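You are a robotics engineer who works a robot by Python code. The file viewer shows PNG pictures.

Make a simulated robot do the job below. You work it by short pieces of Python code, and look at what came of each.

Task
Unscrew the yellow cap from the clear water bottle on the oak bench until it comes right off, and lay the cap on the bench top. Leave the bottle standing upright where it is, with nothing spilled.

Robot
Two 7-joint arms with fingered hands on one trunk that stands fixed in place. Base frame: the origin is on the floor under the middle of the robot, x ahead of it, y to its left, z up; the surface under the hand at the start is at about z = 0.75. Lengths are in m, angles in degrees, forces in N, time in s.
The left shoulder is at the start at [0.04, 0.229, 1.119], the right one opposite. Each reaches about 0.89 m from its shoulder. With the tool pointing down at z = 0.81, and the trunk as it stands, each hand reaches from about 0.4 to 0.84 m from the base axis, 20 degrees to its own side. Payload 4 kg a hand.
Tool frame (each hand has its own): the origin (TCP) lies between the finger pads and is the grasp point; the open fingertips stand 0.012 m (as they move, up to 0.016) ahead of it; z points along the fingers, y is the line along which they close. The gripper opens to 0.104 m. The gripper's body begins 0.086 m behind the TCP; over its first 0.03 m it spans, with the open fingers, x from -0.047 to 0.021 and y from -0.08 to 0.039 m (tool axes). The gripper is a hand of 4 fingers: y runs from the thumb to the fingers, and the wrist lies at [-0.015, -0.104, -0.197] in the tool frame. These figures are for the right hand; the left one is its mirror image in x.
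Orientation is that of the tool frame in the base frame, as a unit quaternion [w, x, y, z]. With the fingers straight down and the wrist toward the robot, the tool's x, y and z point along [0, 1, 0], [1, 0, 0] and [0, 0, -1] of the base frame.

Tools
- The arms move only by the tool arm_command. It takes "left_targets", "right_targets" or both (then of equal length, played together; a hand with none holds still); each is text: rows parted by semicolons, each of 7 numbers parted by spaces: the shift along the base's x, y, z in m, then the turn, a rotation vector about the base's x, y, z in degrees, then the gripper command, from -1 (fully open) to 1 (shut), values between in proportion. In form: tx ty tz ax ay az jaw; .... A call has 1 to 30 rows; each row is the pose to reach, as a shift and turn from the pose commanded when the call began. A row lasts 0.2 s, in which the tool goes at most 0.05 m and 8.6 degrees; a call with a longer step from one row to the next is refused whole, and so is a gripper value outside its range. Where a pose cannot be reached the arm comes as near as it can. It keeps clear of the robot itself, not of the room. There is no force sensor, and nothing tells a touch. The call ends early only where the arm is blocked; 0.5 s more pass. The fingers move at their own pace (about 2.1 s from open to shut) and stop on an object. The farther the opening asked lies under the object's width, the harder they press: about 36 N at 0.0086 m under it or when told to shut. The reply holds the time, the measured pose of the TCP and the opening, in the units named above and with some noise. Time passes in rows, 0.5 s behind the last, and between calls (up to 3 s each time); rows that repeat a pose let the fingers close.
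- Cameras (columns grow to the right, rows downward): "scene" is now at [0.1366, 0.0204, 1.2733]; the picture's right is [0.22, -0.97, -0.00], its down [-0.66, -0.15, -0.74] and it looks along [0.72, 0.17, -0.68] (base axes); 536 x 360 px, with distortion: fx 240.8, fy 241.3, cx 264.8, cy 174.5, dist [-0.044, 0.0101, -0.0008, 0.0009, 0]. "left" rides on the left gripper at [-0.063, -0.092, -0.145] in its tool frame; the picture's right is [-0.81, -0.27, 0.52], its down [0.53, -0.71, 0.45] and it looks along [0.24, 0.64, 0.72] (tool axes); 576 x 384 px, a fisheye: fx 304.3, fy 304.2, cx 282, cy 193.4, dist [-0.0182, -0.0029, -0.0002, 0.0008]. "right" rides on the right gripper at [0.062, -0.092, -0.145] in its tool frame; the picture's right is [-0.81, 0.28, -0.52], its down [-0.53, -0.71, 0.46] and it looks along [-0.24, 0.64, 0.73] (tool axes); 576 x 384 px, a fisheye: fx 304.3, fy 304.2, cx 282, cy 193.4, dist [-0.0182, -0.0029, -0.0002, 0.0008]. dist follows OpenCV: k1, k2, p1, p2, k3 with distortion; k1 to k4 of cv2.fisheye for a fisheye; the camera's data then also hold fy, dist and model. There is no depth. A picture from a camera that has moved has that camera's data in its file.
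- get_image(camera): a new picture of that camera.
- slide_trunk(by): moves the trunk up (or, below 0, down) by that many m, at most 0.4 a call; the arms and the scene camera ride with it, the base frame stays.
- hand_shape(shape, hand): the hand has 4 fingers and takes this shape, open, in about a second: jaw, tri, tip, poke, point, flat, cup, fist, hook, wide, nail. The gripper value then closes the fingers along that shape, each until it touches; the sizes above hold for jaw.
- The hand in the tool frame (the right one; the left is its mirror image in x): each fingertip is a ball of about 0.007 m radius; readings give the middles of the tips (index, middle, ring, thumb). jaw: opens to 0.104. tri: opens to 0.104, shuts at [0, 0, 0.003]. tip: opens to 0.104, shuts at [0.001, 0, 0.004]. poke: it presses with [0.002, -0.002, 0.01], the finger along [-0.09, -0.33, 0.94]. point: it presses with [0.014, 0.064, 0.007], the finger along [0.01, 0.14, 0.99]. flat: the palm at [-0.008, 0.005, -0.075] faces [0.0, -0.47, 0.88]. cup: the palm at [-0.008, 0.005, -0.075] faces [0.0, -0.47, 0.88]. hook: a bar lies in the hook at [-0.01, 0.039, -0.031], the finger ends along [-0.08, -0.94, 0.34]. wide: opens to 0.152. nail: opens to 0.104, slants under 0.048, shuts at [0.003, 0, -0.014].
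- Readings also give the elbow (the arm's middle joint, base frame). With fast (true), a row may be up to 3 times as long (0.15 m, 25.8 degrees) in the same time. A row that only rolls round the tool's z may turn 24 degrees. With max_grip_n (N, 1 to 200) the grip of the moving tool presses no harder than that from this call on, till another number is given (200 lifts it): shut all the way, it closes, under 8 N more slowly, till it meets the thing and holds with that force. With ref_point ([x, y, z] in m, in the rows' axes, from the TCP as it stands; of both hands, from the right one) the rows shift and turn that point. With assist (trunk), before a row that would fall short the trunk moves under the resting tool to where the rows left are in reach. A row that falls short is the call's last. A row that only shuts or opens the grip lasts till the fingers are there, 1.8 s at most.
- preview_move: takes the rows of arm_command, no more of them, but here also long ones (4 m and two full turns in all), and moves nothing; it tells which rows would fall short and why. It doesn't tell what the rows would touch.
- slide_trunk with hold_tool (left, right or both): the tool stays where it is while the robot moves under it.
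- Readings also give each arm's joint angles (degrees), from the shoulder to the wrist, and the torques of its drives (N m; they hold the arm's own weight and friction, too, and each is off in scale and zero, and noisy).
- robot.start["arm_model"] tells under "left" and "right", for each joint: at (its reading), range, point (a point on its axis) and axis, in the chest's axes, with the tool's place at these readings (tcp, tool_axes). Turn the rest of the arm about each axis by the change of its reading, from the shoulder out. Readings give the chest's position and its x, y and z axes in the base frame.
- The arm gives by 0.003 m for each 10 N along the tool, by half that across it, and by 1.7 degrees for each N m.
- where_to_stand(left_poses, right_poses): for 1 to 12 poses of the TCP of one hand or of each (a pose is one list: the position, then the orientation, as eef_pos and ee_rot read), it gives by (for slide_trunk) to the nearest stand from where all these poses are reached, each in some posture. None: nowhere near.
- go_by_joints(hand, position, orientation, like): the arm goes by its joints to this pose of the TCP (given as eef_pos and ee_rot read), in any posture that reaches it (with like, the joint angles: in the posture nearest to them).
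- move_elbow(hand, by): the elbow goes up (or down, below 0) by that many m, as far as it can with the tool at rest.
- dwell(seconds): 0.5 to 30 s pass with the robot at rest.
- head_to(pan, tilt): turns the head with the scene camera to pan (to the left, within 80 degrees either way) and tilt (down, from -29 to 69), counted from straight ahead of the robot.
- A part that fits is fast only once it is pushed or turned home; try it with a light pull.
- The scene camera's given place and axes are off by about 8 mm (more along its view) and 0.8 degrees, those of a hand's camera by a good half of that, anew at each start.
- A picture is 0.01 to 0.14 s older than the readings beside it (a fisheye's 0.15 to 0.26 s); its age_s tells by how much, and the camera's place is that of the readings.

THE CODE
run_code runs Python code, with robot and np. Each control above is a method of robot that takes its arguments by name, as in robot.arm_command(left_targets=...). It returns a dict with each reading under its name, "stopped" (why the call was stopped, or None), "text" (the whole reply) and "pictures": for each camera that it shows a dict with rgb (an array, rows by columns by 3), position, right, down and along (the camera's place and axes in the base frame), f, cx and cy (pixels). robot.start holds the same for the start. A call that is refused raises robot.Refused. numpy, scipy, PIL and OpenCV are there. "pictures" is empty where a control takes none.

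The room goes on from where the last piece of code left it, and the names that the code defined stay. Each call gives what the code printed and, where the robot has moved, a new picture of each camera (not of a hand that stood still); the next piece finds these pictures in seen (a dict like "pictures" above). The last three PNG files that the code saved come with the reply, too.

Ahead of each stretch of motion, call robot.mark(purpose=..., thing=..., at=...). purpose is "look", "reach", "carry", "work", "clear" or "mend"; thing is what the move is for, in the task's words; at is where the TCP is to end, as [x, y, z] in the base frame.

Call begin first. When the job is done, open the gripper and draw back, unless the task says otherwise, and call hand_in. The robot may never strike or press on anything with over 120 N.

Request:
begin()

```text
The code runs in /workdir/runs/start0.
t: 0.0
left_eef_pos: [0.5985, 0.2028, 1.1245]
left_ee_rot: [-0.001, 0.707, 0.707, 0.001]
left_grip_width: 0.1038
left_shape: jaw
left_fingertips: [[-0.0059, 0.058, 0.003], [0.01, 0.0594, 0.0042], [0.0276, 0.0597, 0.0004], [0.0003, -0.0593, 0.002]]
left_joint angles: [86.2, 35.1, -46.6, 96.9, 57.5, -107.5, 43.6]
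left_joint torques: [17.11, 0.18, 6.87, 1.18, -0.43, 0.31, -0.09]
left_elbow: [0.3337, 0.4102, 1.1197]
right_eef_pos: [0.5017, -0.2797, 1.1202]
right_ee_rot: [0.001, 0.708, 0.707, -0.001]
right_grip_width: 0.1034
right_shape: jaw
right_fingertips: [[0.0059, 0.0582, 0.0029], [-0.0108, 0.0586, 0.0042], [-0.028, 0.0583, 0.0002], [0.0004, -0.0588, 0.0021]]
right_joint angles: [77.0, 50.0, -32.7, 116.1, 67.1, -114.2, 45.2]
right_joint torques: [14.73, 1.76, 6.55, -2.02, -0.37, 0.54, -0.04]
right_elbow: [0.2751, -0.4816, 1.092]
trunk travel left (down, up): [-0.325, 0.182]
chest position: [0.0157, -0.0006, 1.1178]
chest axes: [[0.9999, -0.0002, -0.0137], [0.0002, 1.0, 0.0], [0.0137, 0.0, 0.9999]]
head pan, tilt: [12.9, 41.9]
at 0 s; pictures: scene, right, left
```

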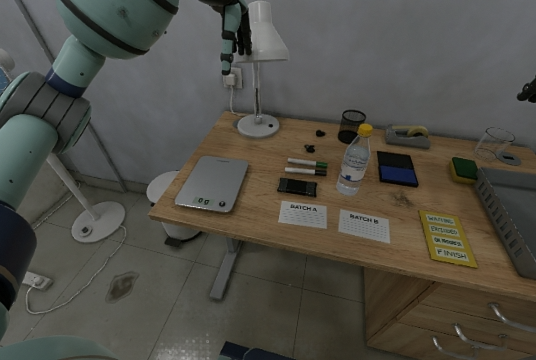

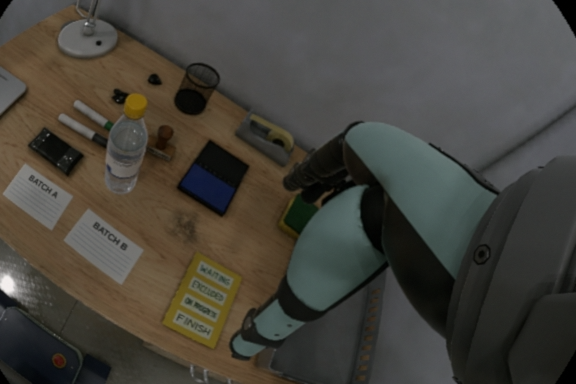

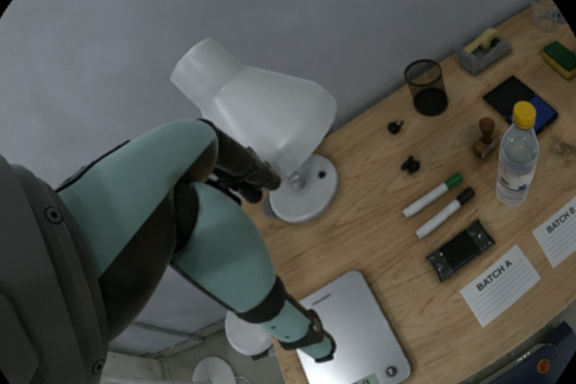

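```python
import numpy as np, cv2, json
from PIL import Image
S=robot.start
print(S.keys())
for k,v in S['pictures'].items():
    print(k,{a:(b if a!='rgb' else b.shape) for a,b in v.items()})
print(json.dumps(S['arm_model'],default=str))
for k in ['scene','left','right']:
    im=S['pictures'][k]['rgb']
    Image.fromarray(im).resize((im.shape[1]*3,im.shape[0]*3),Image.BICUBIC).save(f's_{k}.png')
```

```text
dict_keys(['stopped', 'text', 't', 'left_eef_pos', 'left_ee_rot', 'left_grip_width', 'left_shape', 'left_fingertips', 'left_joint angles', 'left_joint torques', 'left_elbow', 'right_eef_pos', 'right_ee_rot', 'right_grip_width', 'right_shape', 'right_fingertips', 'right_joint angles', 'right_joint torques', 'right_elbow', 'trunk travel left (down, up)', 'chest position', 'chest axes', 'head pan, tilt', 'pictures', 'arm_model'])
scene {'position': array([0.1366, 0.0204, 1.2733]), 'right': array([ 0.2223, -0.975 , -0.003 ]), 'down': array([-0.6612, -0.1485, -0.7354]), 'along': array([ 0.7165,  0.1655, -0.6776]), 'f': 240.8, 'cx': 264.8, 'cy': 174.5, 'fy': 241.3, 'dist': array([-0.044 ,  0.0101, -0.0008,  0.0009,  0.    ]), 'model': 'radial', 'age_s': 0.019, 'rgb': (360, 536, 3)}
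right {'position': array([ 0.4103, -0.2165,  1.2637]), 'right': array([ 0.2733, -0.809 ,  0.5203]), 'down': array([-0.7143, -0.533 , -0.4536]), 'along': array([ 0.6443, -0.2477, -0.7235]), 'f': 304.3, 'cx': 282.0, 'cy': 193.4, 'fy': 304.2, 'dist': array([-0.0182, -0.0029, -0.0002,  0.0008]), 'model': 'fisheye', 'age_s': 0.178, 'rgb': (384, 576, 3)}
left {'position': array([0.508 , 0.1388, 1.2696]), 'right': array([-0.2744, -0.8095, -0.519 ]), 'down': array([-0.7141,  0.5331, -0.4538]), 'along': array([ 0.6441,  0.246 , -0.7243]), 'f': 304.3, 'cx': 282.0, 'cy': 193.4, 'fy': 304.2, 'dist': array([-0.0182, -0.0029, -0.0002,  0.0008]), 'model': 'fisheye', 'age_s': 0.183, 'rgb': (384, 576, 3)}
{"left": {"at": [86.15, 35.14, -46.64, 96.88, 57.52, -107.48, 43.61], "range": [[-66.0, 170.0], [-23.0, 147.0], [-147.0, 147.0], [2.0, 144.0], [-164.0, 164.0], [-115.0, 115.0], [-172.0, 172.0]], "point": [[0.0247, 0.1579, 0.0007], [0.0247, 0.2289, 0.0007], [0.1091, 0.2884, -0.0038], [0.3199, 0.4091, 0.0058], [0.3819, 0.3578, 0.0739], [0.4577, 0.2164, 0.2163], [0.492, 0.2165, 0.1733]], "axis": [[0.0, -1.0, 0.0], [0.0534, 0.0, 0.9986], [-0.8166, -0.5756, 0.0437], [0.3558, -0.5615, -0.7471], [-0.3535, 0.6592, -0.6637], [-0.5388, -0.7235, -0.4316], [-0.6233, -0.0024, 0.782]], "slides": [false, false, false, false, false, false, false], "tcp": [0.5675, 0.2019, 0.0219], "tool_axes": [[-0.0008, 1.0, 0.0024], [0.9996, 0.0008, 0.0271], [0.0271, 0.0024, -0.9996]]}, "right": {"at": [76.98, 50.04, -32.69, 116.09, 67.08, -114.23, 45.15], "range": [[-66.0, 170.0], [-23.0, 147.0], [-147.0, 147.0], [2.0, 144.0], [-164.0, 164.0], [-115.0, 115.0], [-172.0, 172.0]], "point": [[0.0247, -0.1579, 0.0007], [0.0247, -0.2289, 0.0007], [0.0896, -0.3081, -0.0134], [0.2587, -0.4824, -0.0239], [0.3086, -0.4332, 0.0549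], [0.3618, -0.2941, 0.2093], [0.396, -0.2942, 0.1662]], "axis": [[0.0, -1.0, 0.0], [-0.212, 0.0, -0.9773], [0.6276, -0.7665, -0.1362], [-0.5159, -0.5405, 0.6646], [0.2477, 0.6486, 0.7197], [0.5544, -0.7041, 0.4437], [0.6228, -0.0026, -0.7823]], "slides": [false, false, false, false, false, false, false], "tcp": [0.4714, -0.2797, 0.0148], "tool_axes": [[0.0004, 1.0, -0.0031], [0.9996, -0.0003, 0.0266], [0.0266, -0.0031, -0.9996]]}}
at 0 s; pictures: s_scene.png, s_left.png, s_right.png
```

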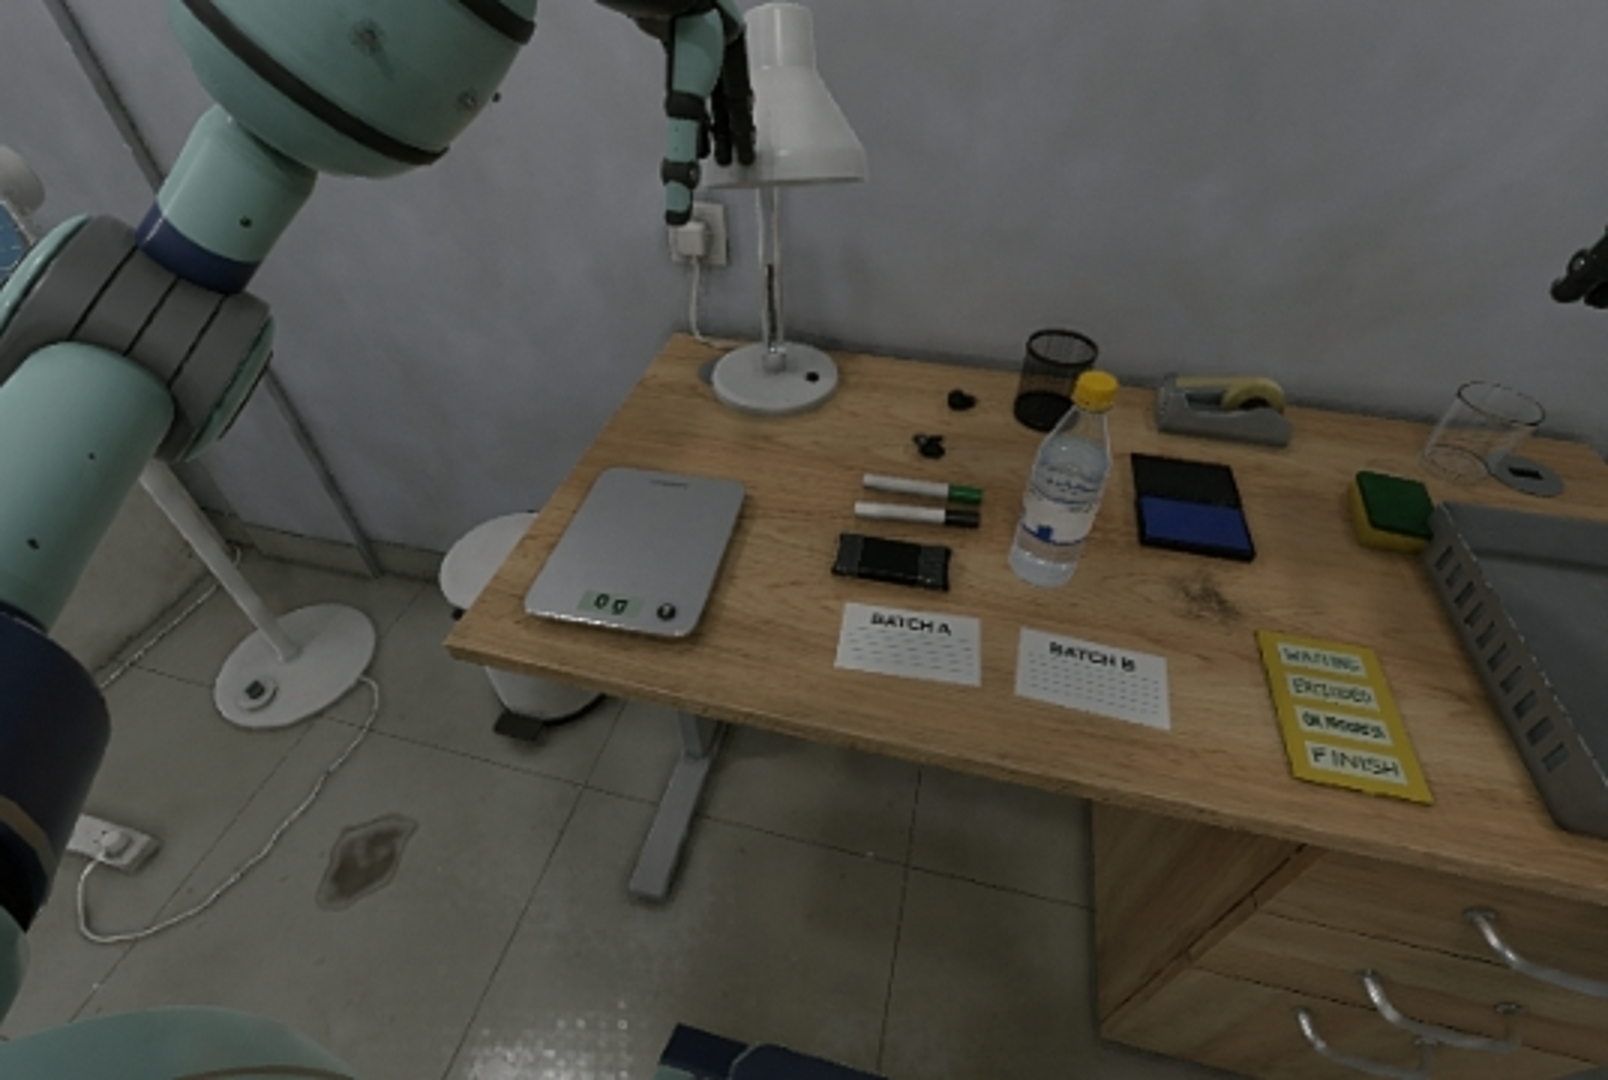

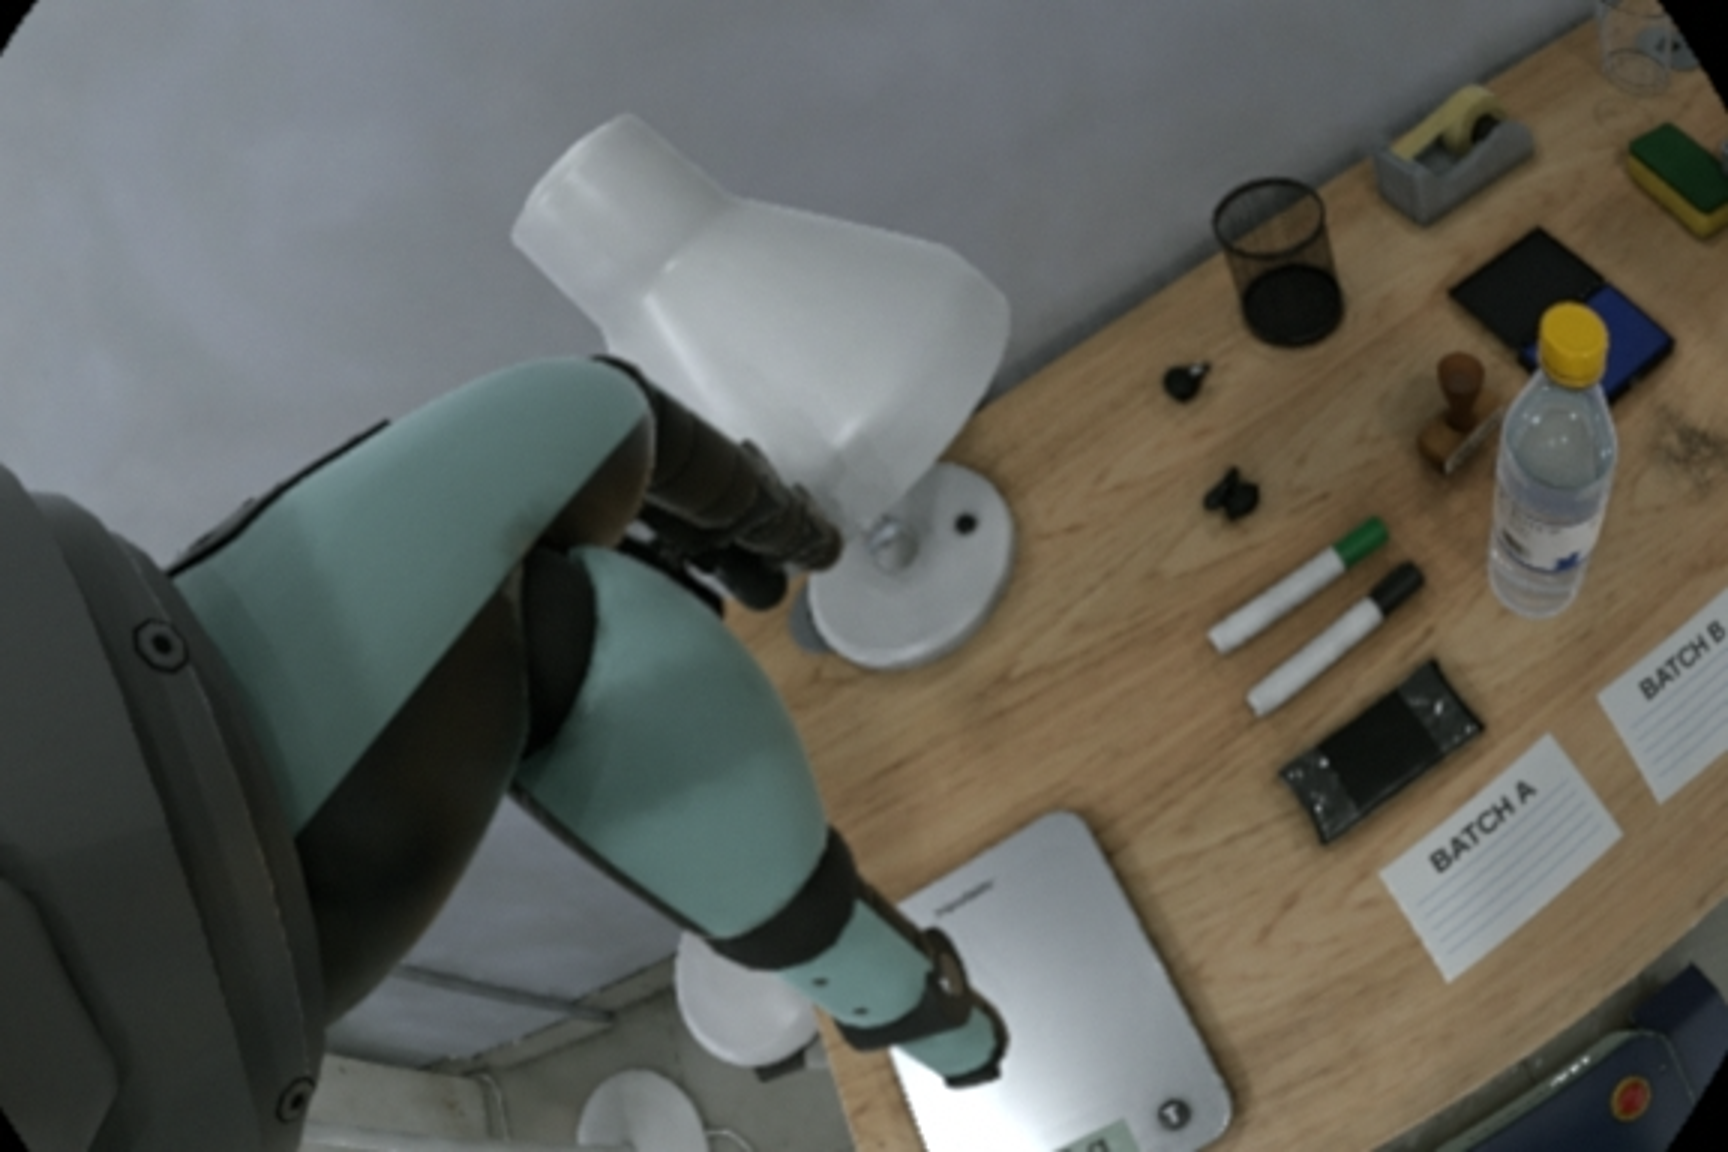

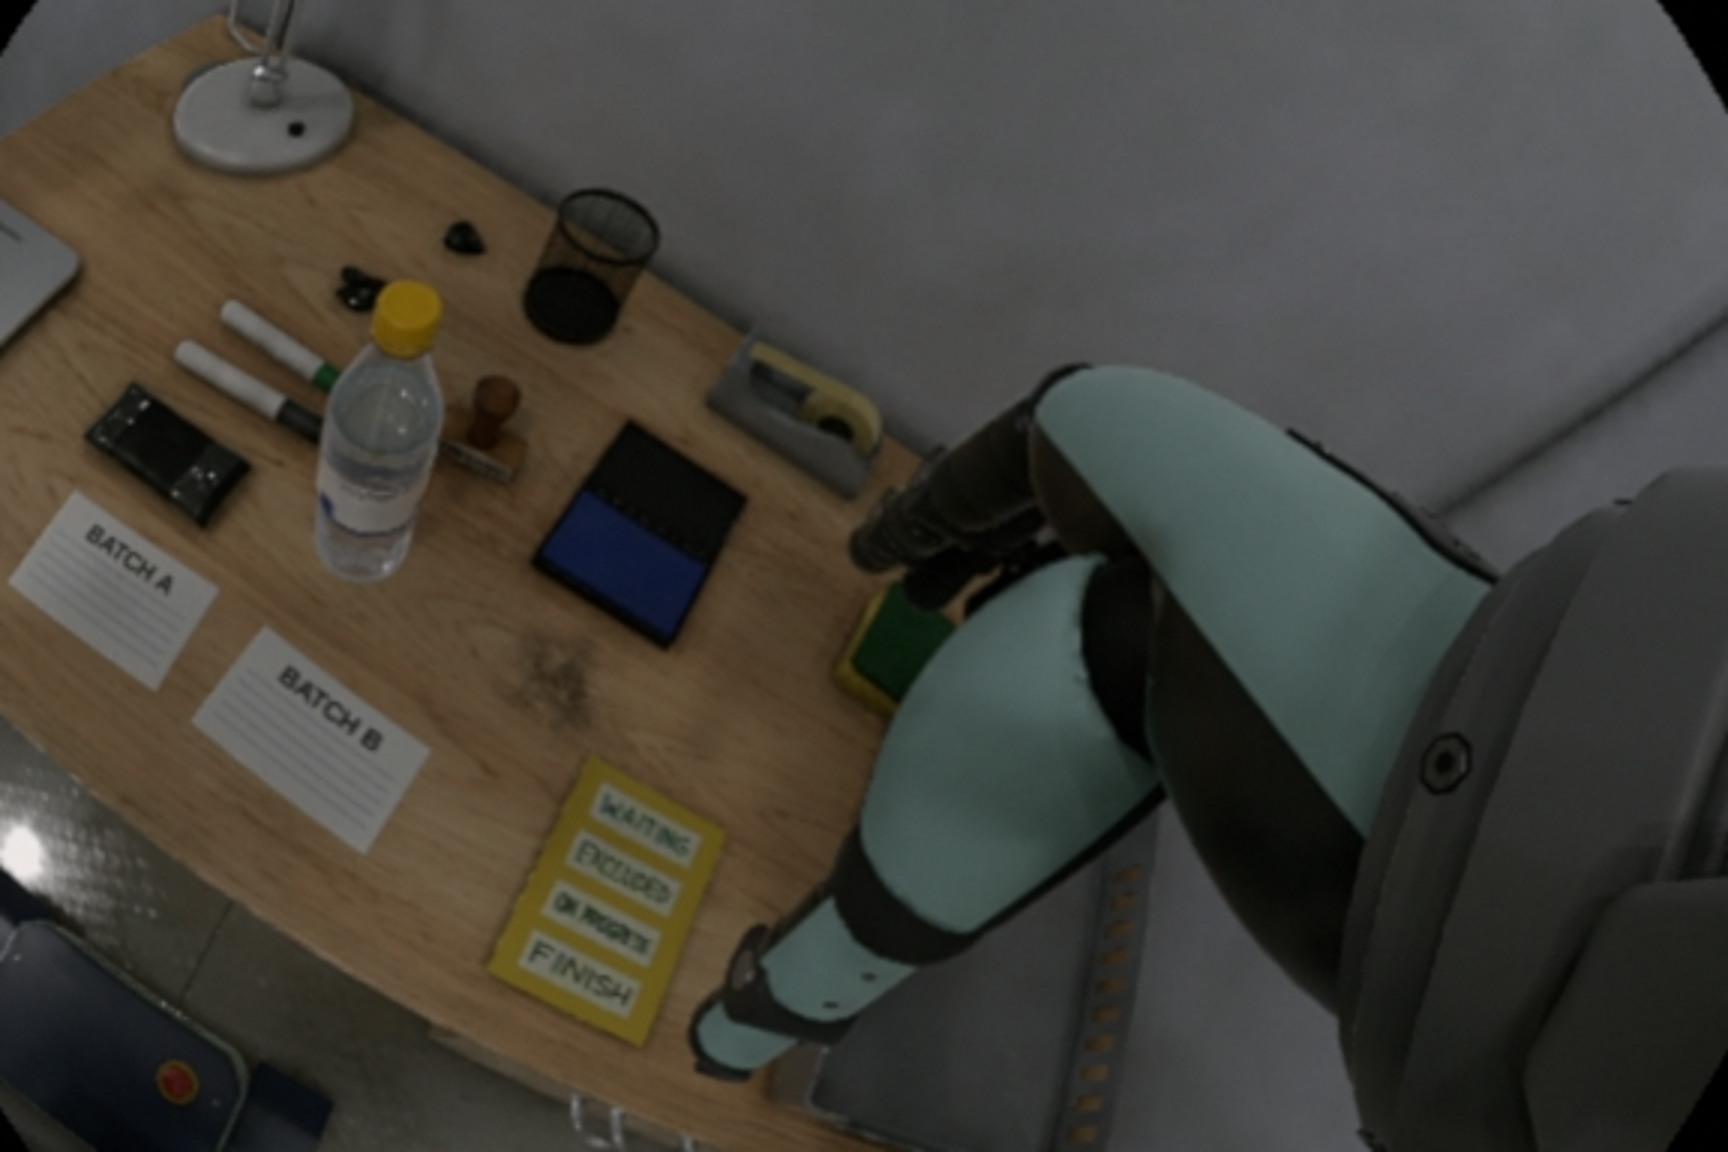

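```python
from scipy.spatial.transform import Rotation as Rot
from scipy.optimize import least_squares
def K(c): return np.array([[c['f'],0,c['cx']],[0,c['fy'],c['cy']],[0,0,1.]])
def Rc(c): 
    M=np.array([c['right'],c['down'],c['along']]).T
    u,s,v=np.linalg.svd(M); return u@v
def ray(c,uv):
    p=np.array(uv,float).reshape(1,1,2)
    if c['model']=='fisheye': q=cv2.fisheye.undistortPoints(p,K(c),np.array(c['dist'],float))
    else: q=cv2.undistortPoints(p,K(c),np.array(c['dist'],float))
    d=Rc(c)@np.array([*q.ravel(),1.]); return np.array(c['position']),d/np.linalg.norm(d)
def proj(c,P):
    P=np.atleast_2d(P); X=(P-np.array(c['position']))@Rc(c)
    if c['model']=='fisheye':
        r=np.hypot(X[:,0],X[:,1]); th=np.arctan2(r,X[:,2]); k=c['dist']
        td=th*(1+k[0]*th**2+k[1]*th**4+k[2]*th**6+k[3]*th**8)
        return np.c_[c['f']*td*X[:,0]/r+c['cx'],c['fy']*td*X[:,1]/r+c['cy']]
    return cv2.projectPoints(X,np.zeros(3),np.zeros(3),K(c),np.array(c['dist'],float))[0].reshape(-1,2)
def tri(obs):
    A=np.zeros((3,3));b=np.zeros(3);rs=[]
    for c,uv in obs:
        o,d=ray(c,uv);M=np.eye(3)-np.outer(d,d);A+=M;b+=M@o;rs.append((o,M))
    P=np.linalg.solve(A,b); return P,[round(float(np.linalg.norm(M@(P-o))),4) for o,M in rs]
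def onz(c,uv,z):
    o,d=ray(c,uv); return o+d*(z-o[2])/d[2]
def avg(cam,n=6):
    cs=[robot.get_image(camera=cam)['pictures'][cam] for i in range(n)]
    c=dict(cs[-1]); c['rgb']=np.mean([x['rgb'].astype(float) for x in cs],0).round().astype(np.uint8)
    for k in ['position','right','down','along']: c[k]=np.mean([x[k] for x in cs],0)
    return c
def crop(c,x0,y0,x1,y1,s=8,name=None,pts=None,gain=1.0):
    im=np.clip(c['rgb'].astype(float)*gain,0,255).astype(np.uint8)
    im=cv2.resize(im[y0:y1,x0:x1],None,fx=s,fy=s,interpolation=cv2.INTER_CUBIC)
    if pts is not None:
        for u,v in pts:
            if np.isfinite(u) and abs(u)<5000 and abs(v)<5000: cv2.circle(im,(int(round((u-x0+.5)*s-.5)),int(round((v-y0+.5)*s-.5))),1,(255,0,0),-1)
    if name: Image.fromarray(im).save(name)
    return im
C0={k:avg(k) for k in ['scene','left','right']}
crop(C0['scene'],270,105,410,250,8,'a.png',gain=1.3)
crop(C0['left'],440,80,576,335,5,'b.png',gain=1.2)
crop(C0['right'],0,80,200,295,6,'c.png',gain=1.5)
P3=lambda u,v:((u+.5)/3-.5,(v+.5)/3-.5)
F={'captop':[(1098,381),(1574,327),(410,303)],
'A_tl':[(846,602),(1379,873),(78,490)],'A_tr':[(981,618),(1549,733),(219,591)],'A_br':[(981,686),(1622,834),(157,690)],'A_bl':[(835,667),(1450,981),(8,581)],
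'B_tl':[(1021,627),(1597,696),(265,626)],'B_bl':[(1014,695),(1660,803),(191,718)],'lampbtn':[(812,377),(965,523),(296,129)],'pad_tl':[(1131,453),(1449,292),(630,421)],'pad_tr':[(1228,463),(1538,227),(747,498)]}
for k,v in F.items():
    print(k,tri([(C0[n],P3(*p)) for n,p in zip(['scene','left','right'],v)]), tri([(C0[n],P3(*p)) for n,p in zip(['left','right'],v[1:])]))
```

```text
captop (array([ 0.6699955 , -0.09182893,  0.97072063]), [0.0103, 0.0068, 0.0057]) (array([ 0.67203186, -0.0859083 ,  0.96807947]), [0.0024, 0.0024])
A_tl (array([0.58133504, 0.08467426, 0.76165054]), [0.0096, 0.0083, 0.002]) (array([0.58275769, 0.09198583, 0.75170466]), [0.0004, 0.0004])
A_tr (array([ 0.58809743, -0.03861152,  0.76268232]), [0.0103, 0.0078, 0.0036]) (array([ 0.58971651, -0.03301811,  0.75433672]), [0.0009, 0.0009])
A_br (array([ 0.51618909, -0.04329512,  0.76005367]), [0.0089, 0.0066, 0.0027]) (array([ 0.51683729, -0.03837886,  0.75425073]), [0.0002, 0.0002])
A_bl (array([0.50734901, 0.07991154, 0.76200108]), [0.0082, 0.0066, 0.0021]) (array([0.50751613, 0.0858312 , 0.75550488]), [0.0001, 0.0001])
B_tl (array([ 0.58715185, -0.07537343,  0.76166256]), [0.0095, 0.0067, 0.0036]) (array([ 0.58860601, -0.07048807,  0.75573599]), [0.0008, 0.0008])
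B_bl (array([ 0.51468737, -0.07106806,  0.76019236]), [0.0086, 0.0053, 0.0039]) (array([ 0.51564653, -0.06637125,  0.75794519]), [0.0002, 0.0002])
lampbtn (array([0.91633496, 0.1927882 , 0.79110746]), [0.0143, 0.0126, 0.0041]) (array([0.93160868, 0.20817709, 0.77352105]), [0.0015, 0.0015])
pad_tl (array([ 0.86384511, -0.19221515,  0.77352264]), [0.0142, 0.0088, 0.0064]) (array([ 0.86849116, -0.18618664,  0.76715634]), [0.0014, 0.0014])
pad_tr (array([ 0.86248446, -0.29558063,  0.77664518]), [0.0148, 0.0086, 0.0073]) (array([ 0.86685106, -0.2902049 ,  0.77010258]), [0.002, 0.002])
at 0 s; pictures: a.png, b.png, c.png
```

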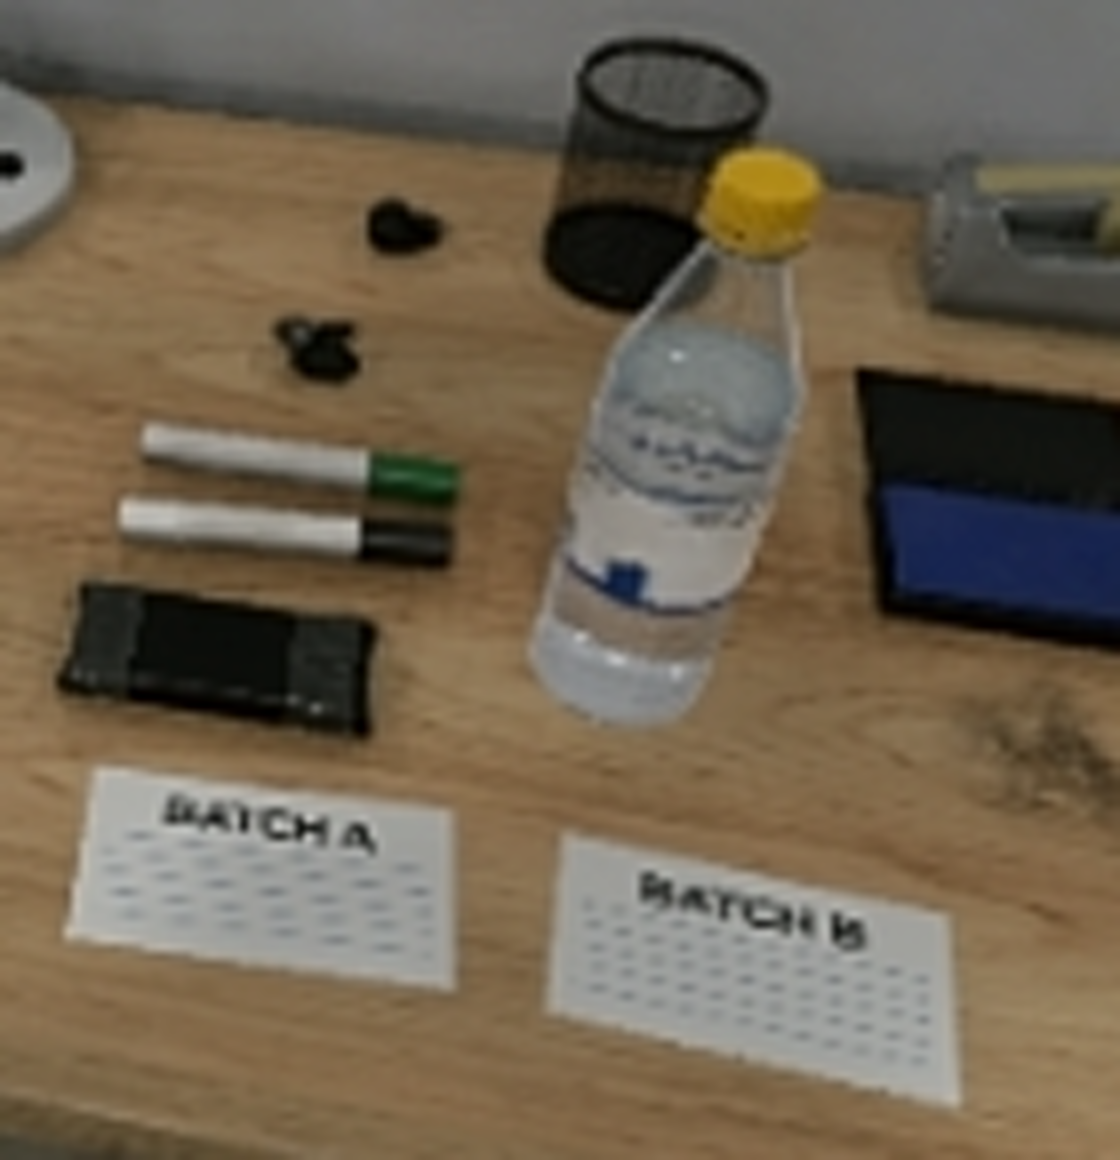

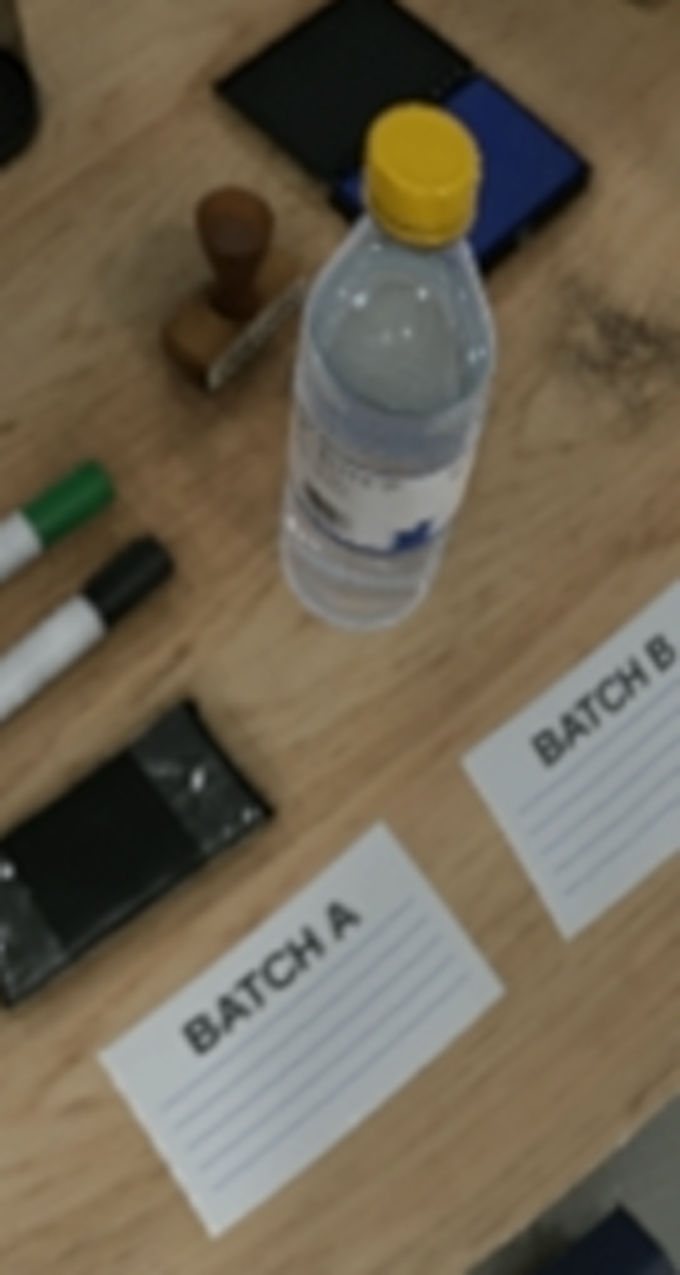

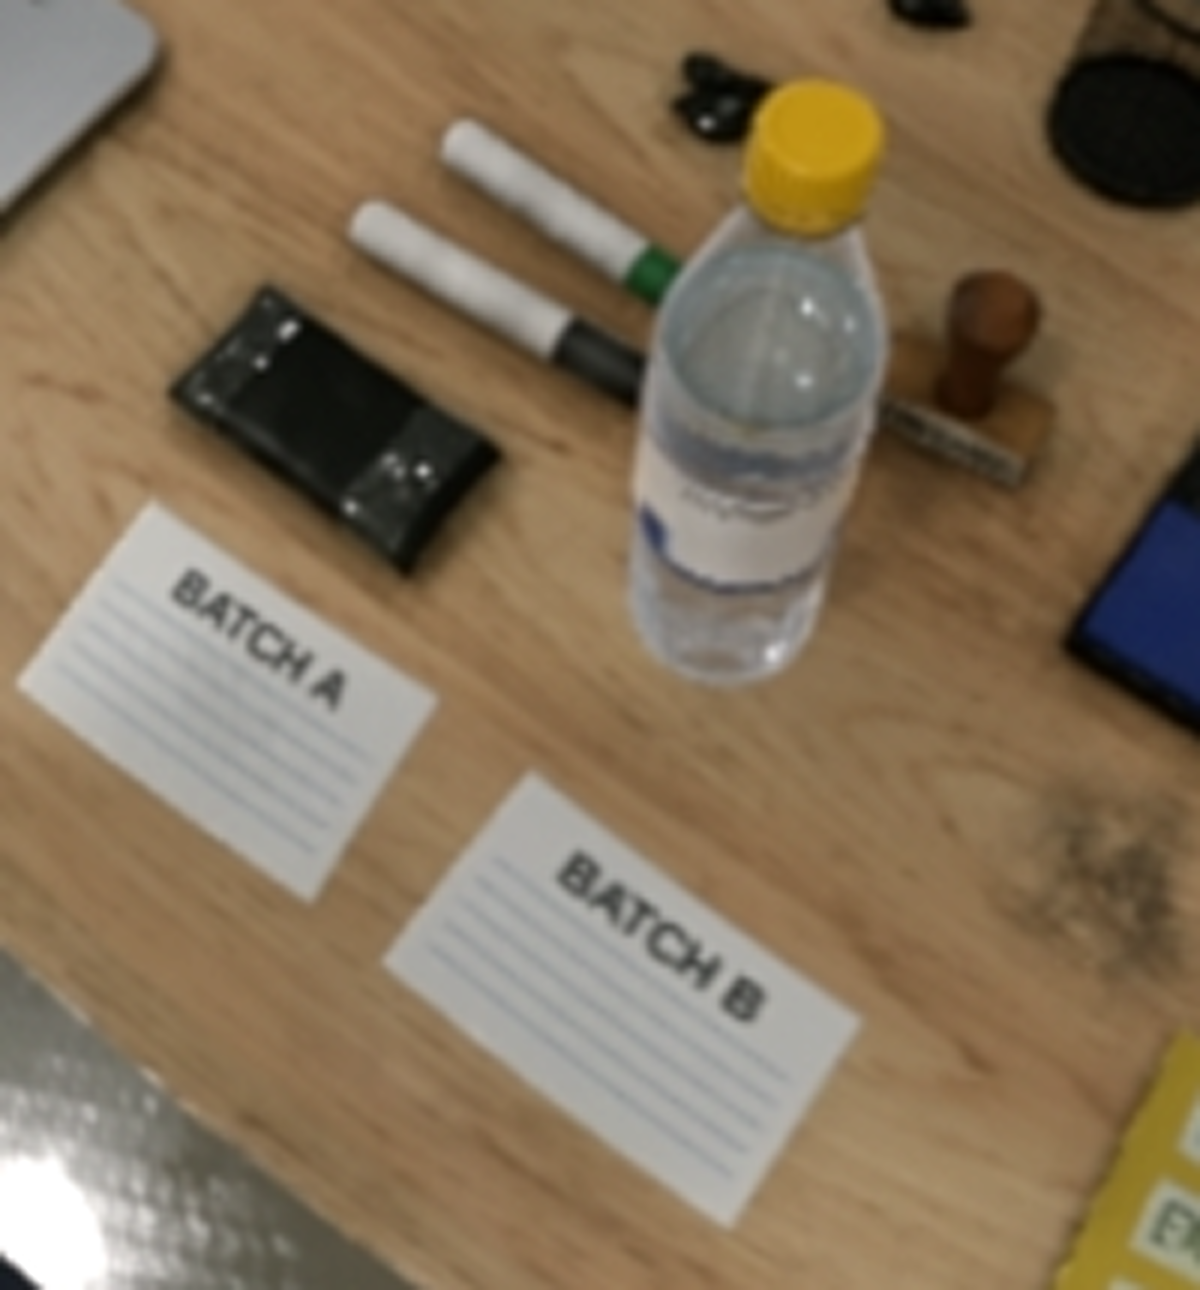

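```python
Pa=lambda u,v:((u+.5)/8-.5+270,(v+.5)/8-.5+105)
Pb=lambda u,v:((u+.5)/5-.5+440,(v+.5)/5-.5+80)
Pc=lambda u,v:((u+.5)/6-.5+0,(v+.5)/6-.5+80)
# feature: dict cam->uv ; flag on table
G={'captop':dict(scene=Pa(768,176),left=Pb(425,149),right=Pc(821,127)),
'A_tl':dict(scene=Pa(95,766),left=Pb(97,1055),right=Pc(151,500)),
'A_tr':dict(scene=Pa(456,808),left=Pb(382,821),right=Pc(439,696)),
'A_br':dict(scene=Pa(457,991),left=Pb(505,991),right=Pc(313,903)),
'A_bl':dict(scene=Pa(66,938),left=Pb(215,1238),right=Pc(17,684)),
'B_tl':dict(scene=Pa(563,831),left=Pb(461,760),right=Pc(531,770)),
'B_bl':dict(scene=Pa(545,1012),left=Pb(568,941),right=Pc(382,961)),
'B_tr':dict(scene=Pa(950,914),right=Pc(863,1020)),
'B_br':dict(scene=Pa(962,1107),right=Pc(731,1229)),
'lampbtn':dict(scene=P3(812,377),left=P3(965,523),right=P3(296,129)),
'pad_tl':dict(scene=Pa(856,367),left=P3(1449,292),right=P3(630,421)),
'pad_tr':dict(scene=P3(1228,463),left=P3(1538,227),right=P3(747,498)),
'cuptop':dict(scene=Pa(673,87),left=P3(1269,217),right=P3(608,227)),
'clip':dict(scene=P3(961,400),left=P3(1184,383),right=P3(464,239)),
'mk1':dict(scene=Pa(369,468),left=Pb(34,528),right=Pc(638,262)),
'mk2':dict(scene=Pa(361,536),left=Pb(95,608),right=Pc(564,338)),
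'stamp':dict(left=Pb(235,218),right=Pc(995,308)),
'Y_tl':dict(scene=P3(1256,630),right=P3(592,757)),'Y_tr':dict(scene=P3(1373,646),right=P3(726,831)),
'Y_br':dict(scene=P3(1433,803),right=P3(643,1046)),'Y_bl':dict(scene=P3(1293,778),right=P3(488,970)),
'scalebtn':dict(scene=P3(667,611),left=P3(1174,1113)),
}
def adj(c,d):
    # d: camera-frame shift (3) and rotvec (3, rad)
    R0=Rc(c); R=R0@Rot.from_rotvec(d[3:]).as_matrix()
    o=dict(c); o['position']=np.array(c['position'])+R0@d[:3]; o['right'],o['down'],o['along']=R.T
    return o
cams=['scene','left','right']; names=list(G)
X0=np.array([tri([(C0[k],v) for k,v in G[n].items()])[0] for n in names])
flat=[n for n in names if n[:2] in('A_','B_')]
def res(x):
    D={k:x[6*i:6*i+6] for i,k in enumerate(cams)}; zt=x[18]; X=x[19:].reshape(-1,3); r=[]
    CC={k:adj(C0[k],D[k]) for k in cams}
    for n,P in zip(names,X):
        for k,uv in G[n].items(): r+=list((proj(CC[k],P)[0]-uv)/0.4)
        if n in flat: r.append((P[2]-zt)/0.0003)
        if n[:2]=='Y_': r.append((P[2]-zt-0.002)/0.002)
    for k in cams:
        s=1 if k=='scene' else .55
        r+=list(D[k][:3]/(s*np.array([.004,.004,.007])))+list(D[k][3:]/(s*np.radians(.5)))
    return np.array(r)
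sol=least_squares(res,np.r_[np.zeros(18),.754,X0.ravel()],x_scale=1e-3)
x=sol.x; D={k:x[6*i:6*i+6] for i,k in enumerate(cams)}
np.set_printoptions(precision=4,suppress=True,linewidth=170)
print('cost',sol.cost,'table',x[18]); 
for k in cams: print(k,D[k][:3],np.degrees(D[k][3:]))
XX=dict(zip(names,x[19:].reshape(-1,3)))
for n in names: print(n,XX[n])
cov=np.linalg.inv(sol.jac.T@sol.jac); print(np.sqrt(np.diag(cov))[18:22])
CA={k:adj(C0[k],D[k]) for k in cams}
def circ(cx,cy,z,r,n=60):
    a=np.linspace(0,2*np.pi,n,endpoint=False); return np.c_[cx+r*np.cos(a),cy+r*np.sin(a),z+0*a]
bx,by,bz=XX['captop']; zt=x[18]
pts=np.vstack([circ(bx,by,bz,.016),circ(bx,by,bz-.016,.016),circ(bx,by,zt+.008,.0325),circ(bx,by,zt+.14,.0325),circ(bx,by,zt+.08,.0325)])
crop(CA['scene'],320,110,390,205,12,'a.png',proj(CA['scene'],pts),1.3)
crop(CA['left'],470,90,560,220,9,'b.png',proj(CA['left'],pts),1.2)
crop(CA['right'],90,85,190,205,10,'c.png',proj(CA['right'],pts),1.5);
```

```text
cost 18.69058570422122 table 0.7534465937087116
scene [-0.0029 -0.0021 -0.0003] [-0.4538 -1.2476 -0.2908]
left [0.0016 0.0014 0.0029] [0.1444 0.0022 0.1482]
right [ 0.0016 -0.0008 -0.002 ] [-0.0897  0.0663  0.0924]
captop [ 0.6727 -0.0856  0.9663]
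A_tl [0.5829 0.0933 0.7534]
A_tr [ 0.5915 -0.032   0.7535]
A_br [ 0.5167 -0.0375  0.7534]
A_bl [0.5083 0.0877 0.7534]
B_tl [ 0.5902 -0.0694  0.7535]
B_bl [ 0.5155 -0.0657  0.7534]
B_tr [ 0.5834 -0.1948  0.7535]
B_br [ 0.5089 -0.1909  0.7534]
lampbtn [0.9313 0.2066 0.7747]
pad_tl [ 0.8702 -0.1869  0.7648]
pad_tr [ 0.8684 -0.2914  0.7679]
cuptop [ 0.9453 -0.0911  0.8471]
clip [0.94   0.0159 0.7611]
mk1 [0.7518 0.0129 0.7678]
mk2 [0.7122 0.0127 0.7665]
stamp [ 0.7769 -0.1105  0.8214]
Y_tl [ 0.633  -0.2802  0.7548]
Y_tr [ 0.6329 -0.3764  0.7575]
Y_br [ 0.4856 -0.3776  0.755 ]
Y_bl [ 0.486  -0.2796  0.7534]
scalebtn [0.5183 0.2449 0.7733]
[0.006  0.0035 0.0019 0.004 ]
at 0 s; pictures: a.png, b.png, c.png
```

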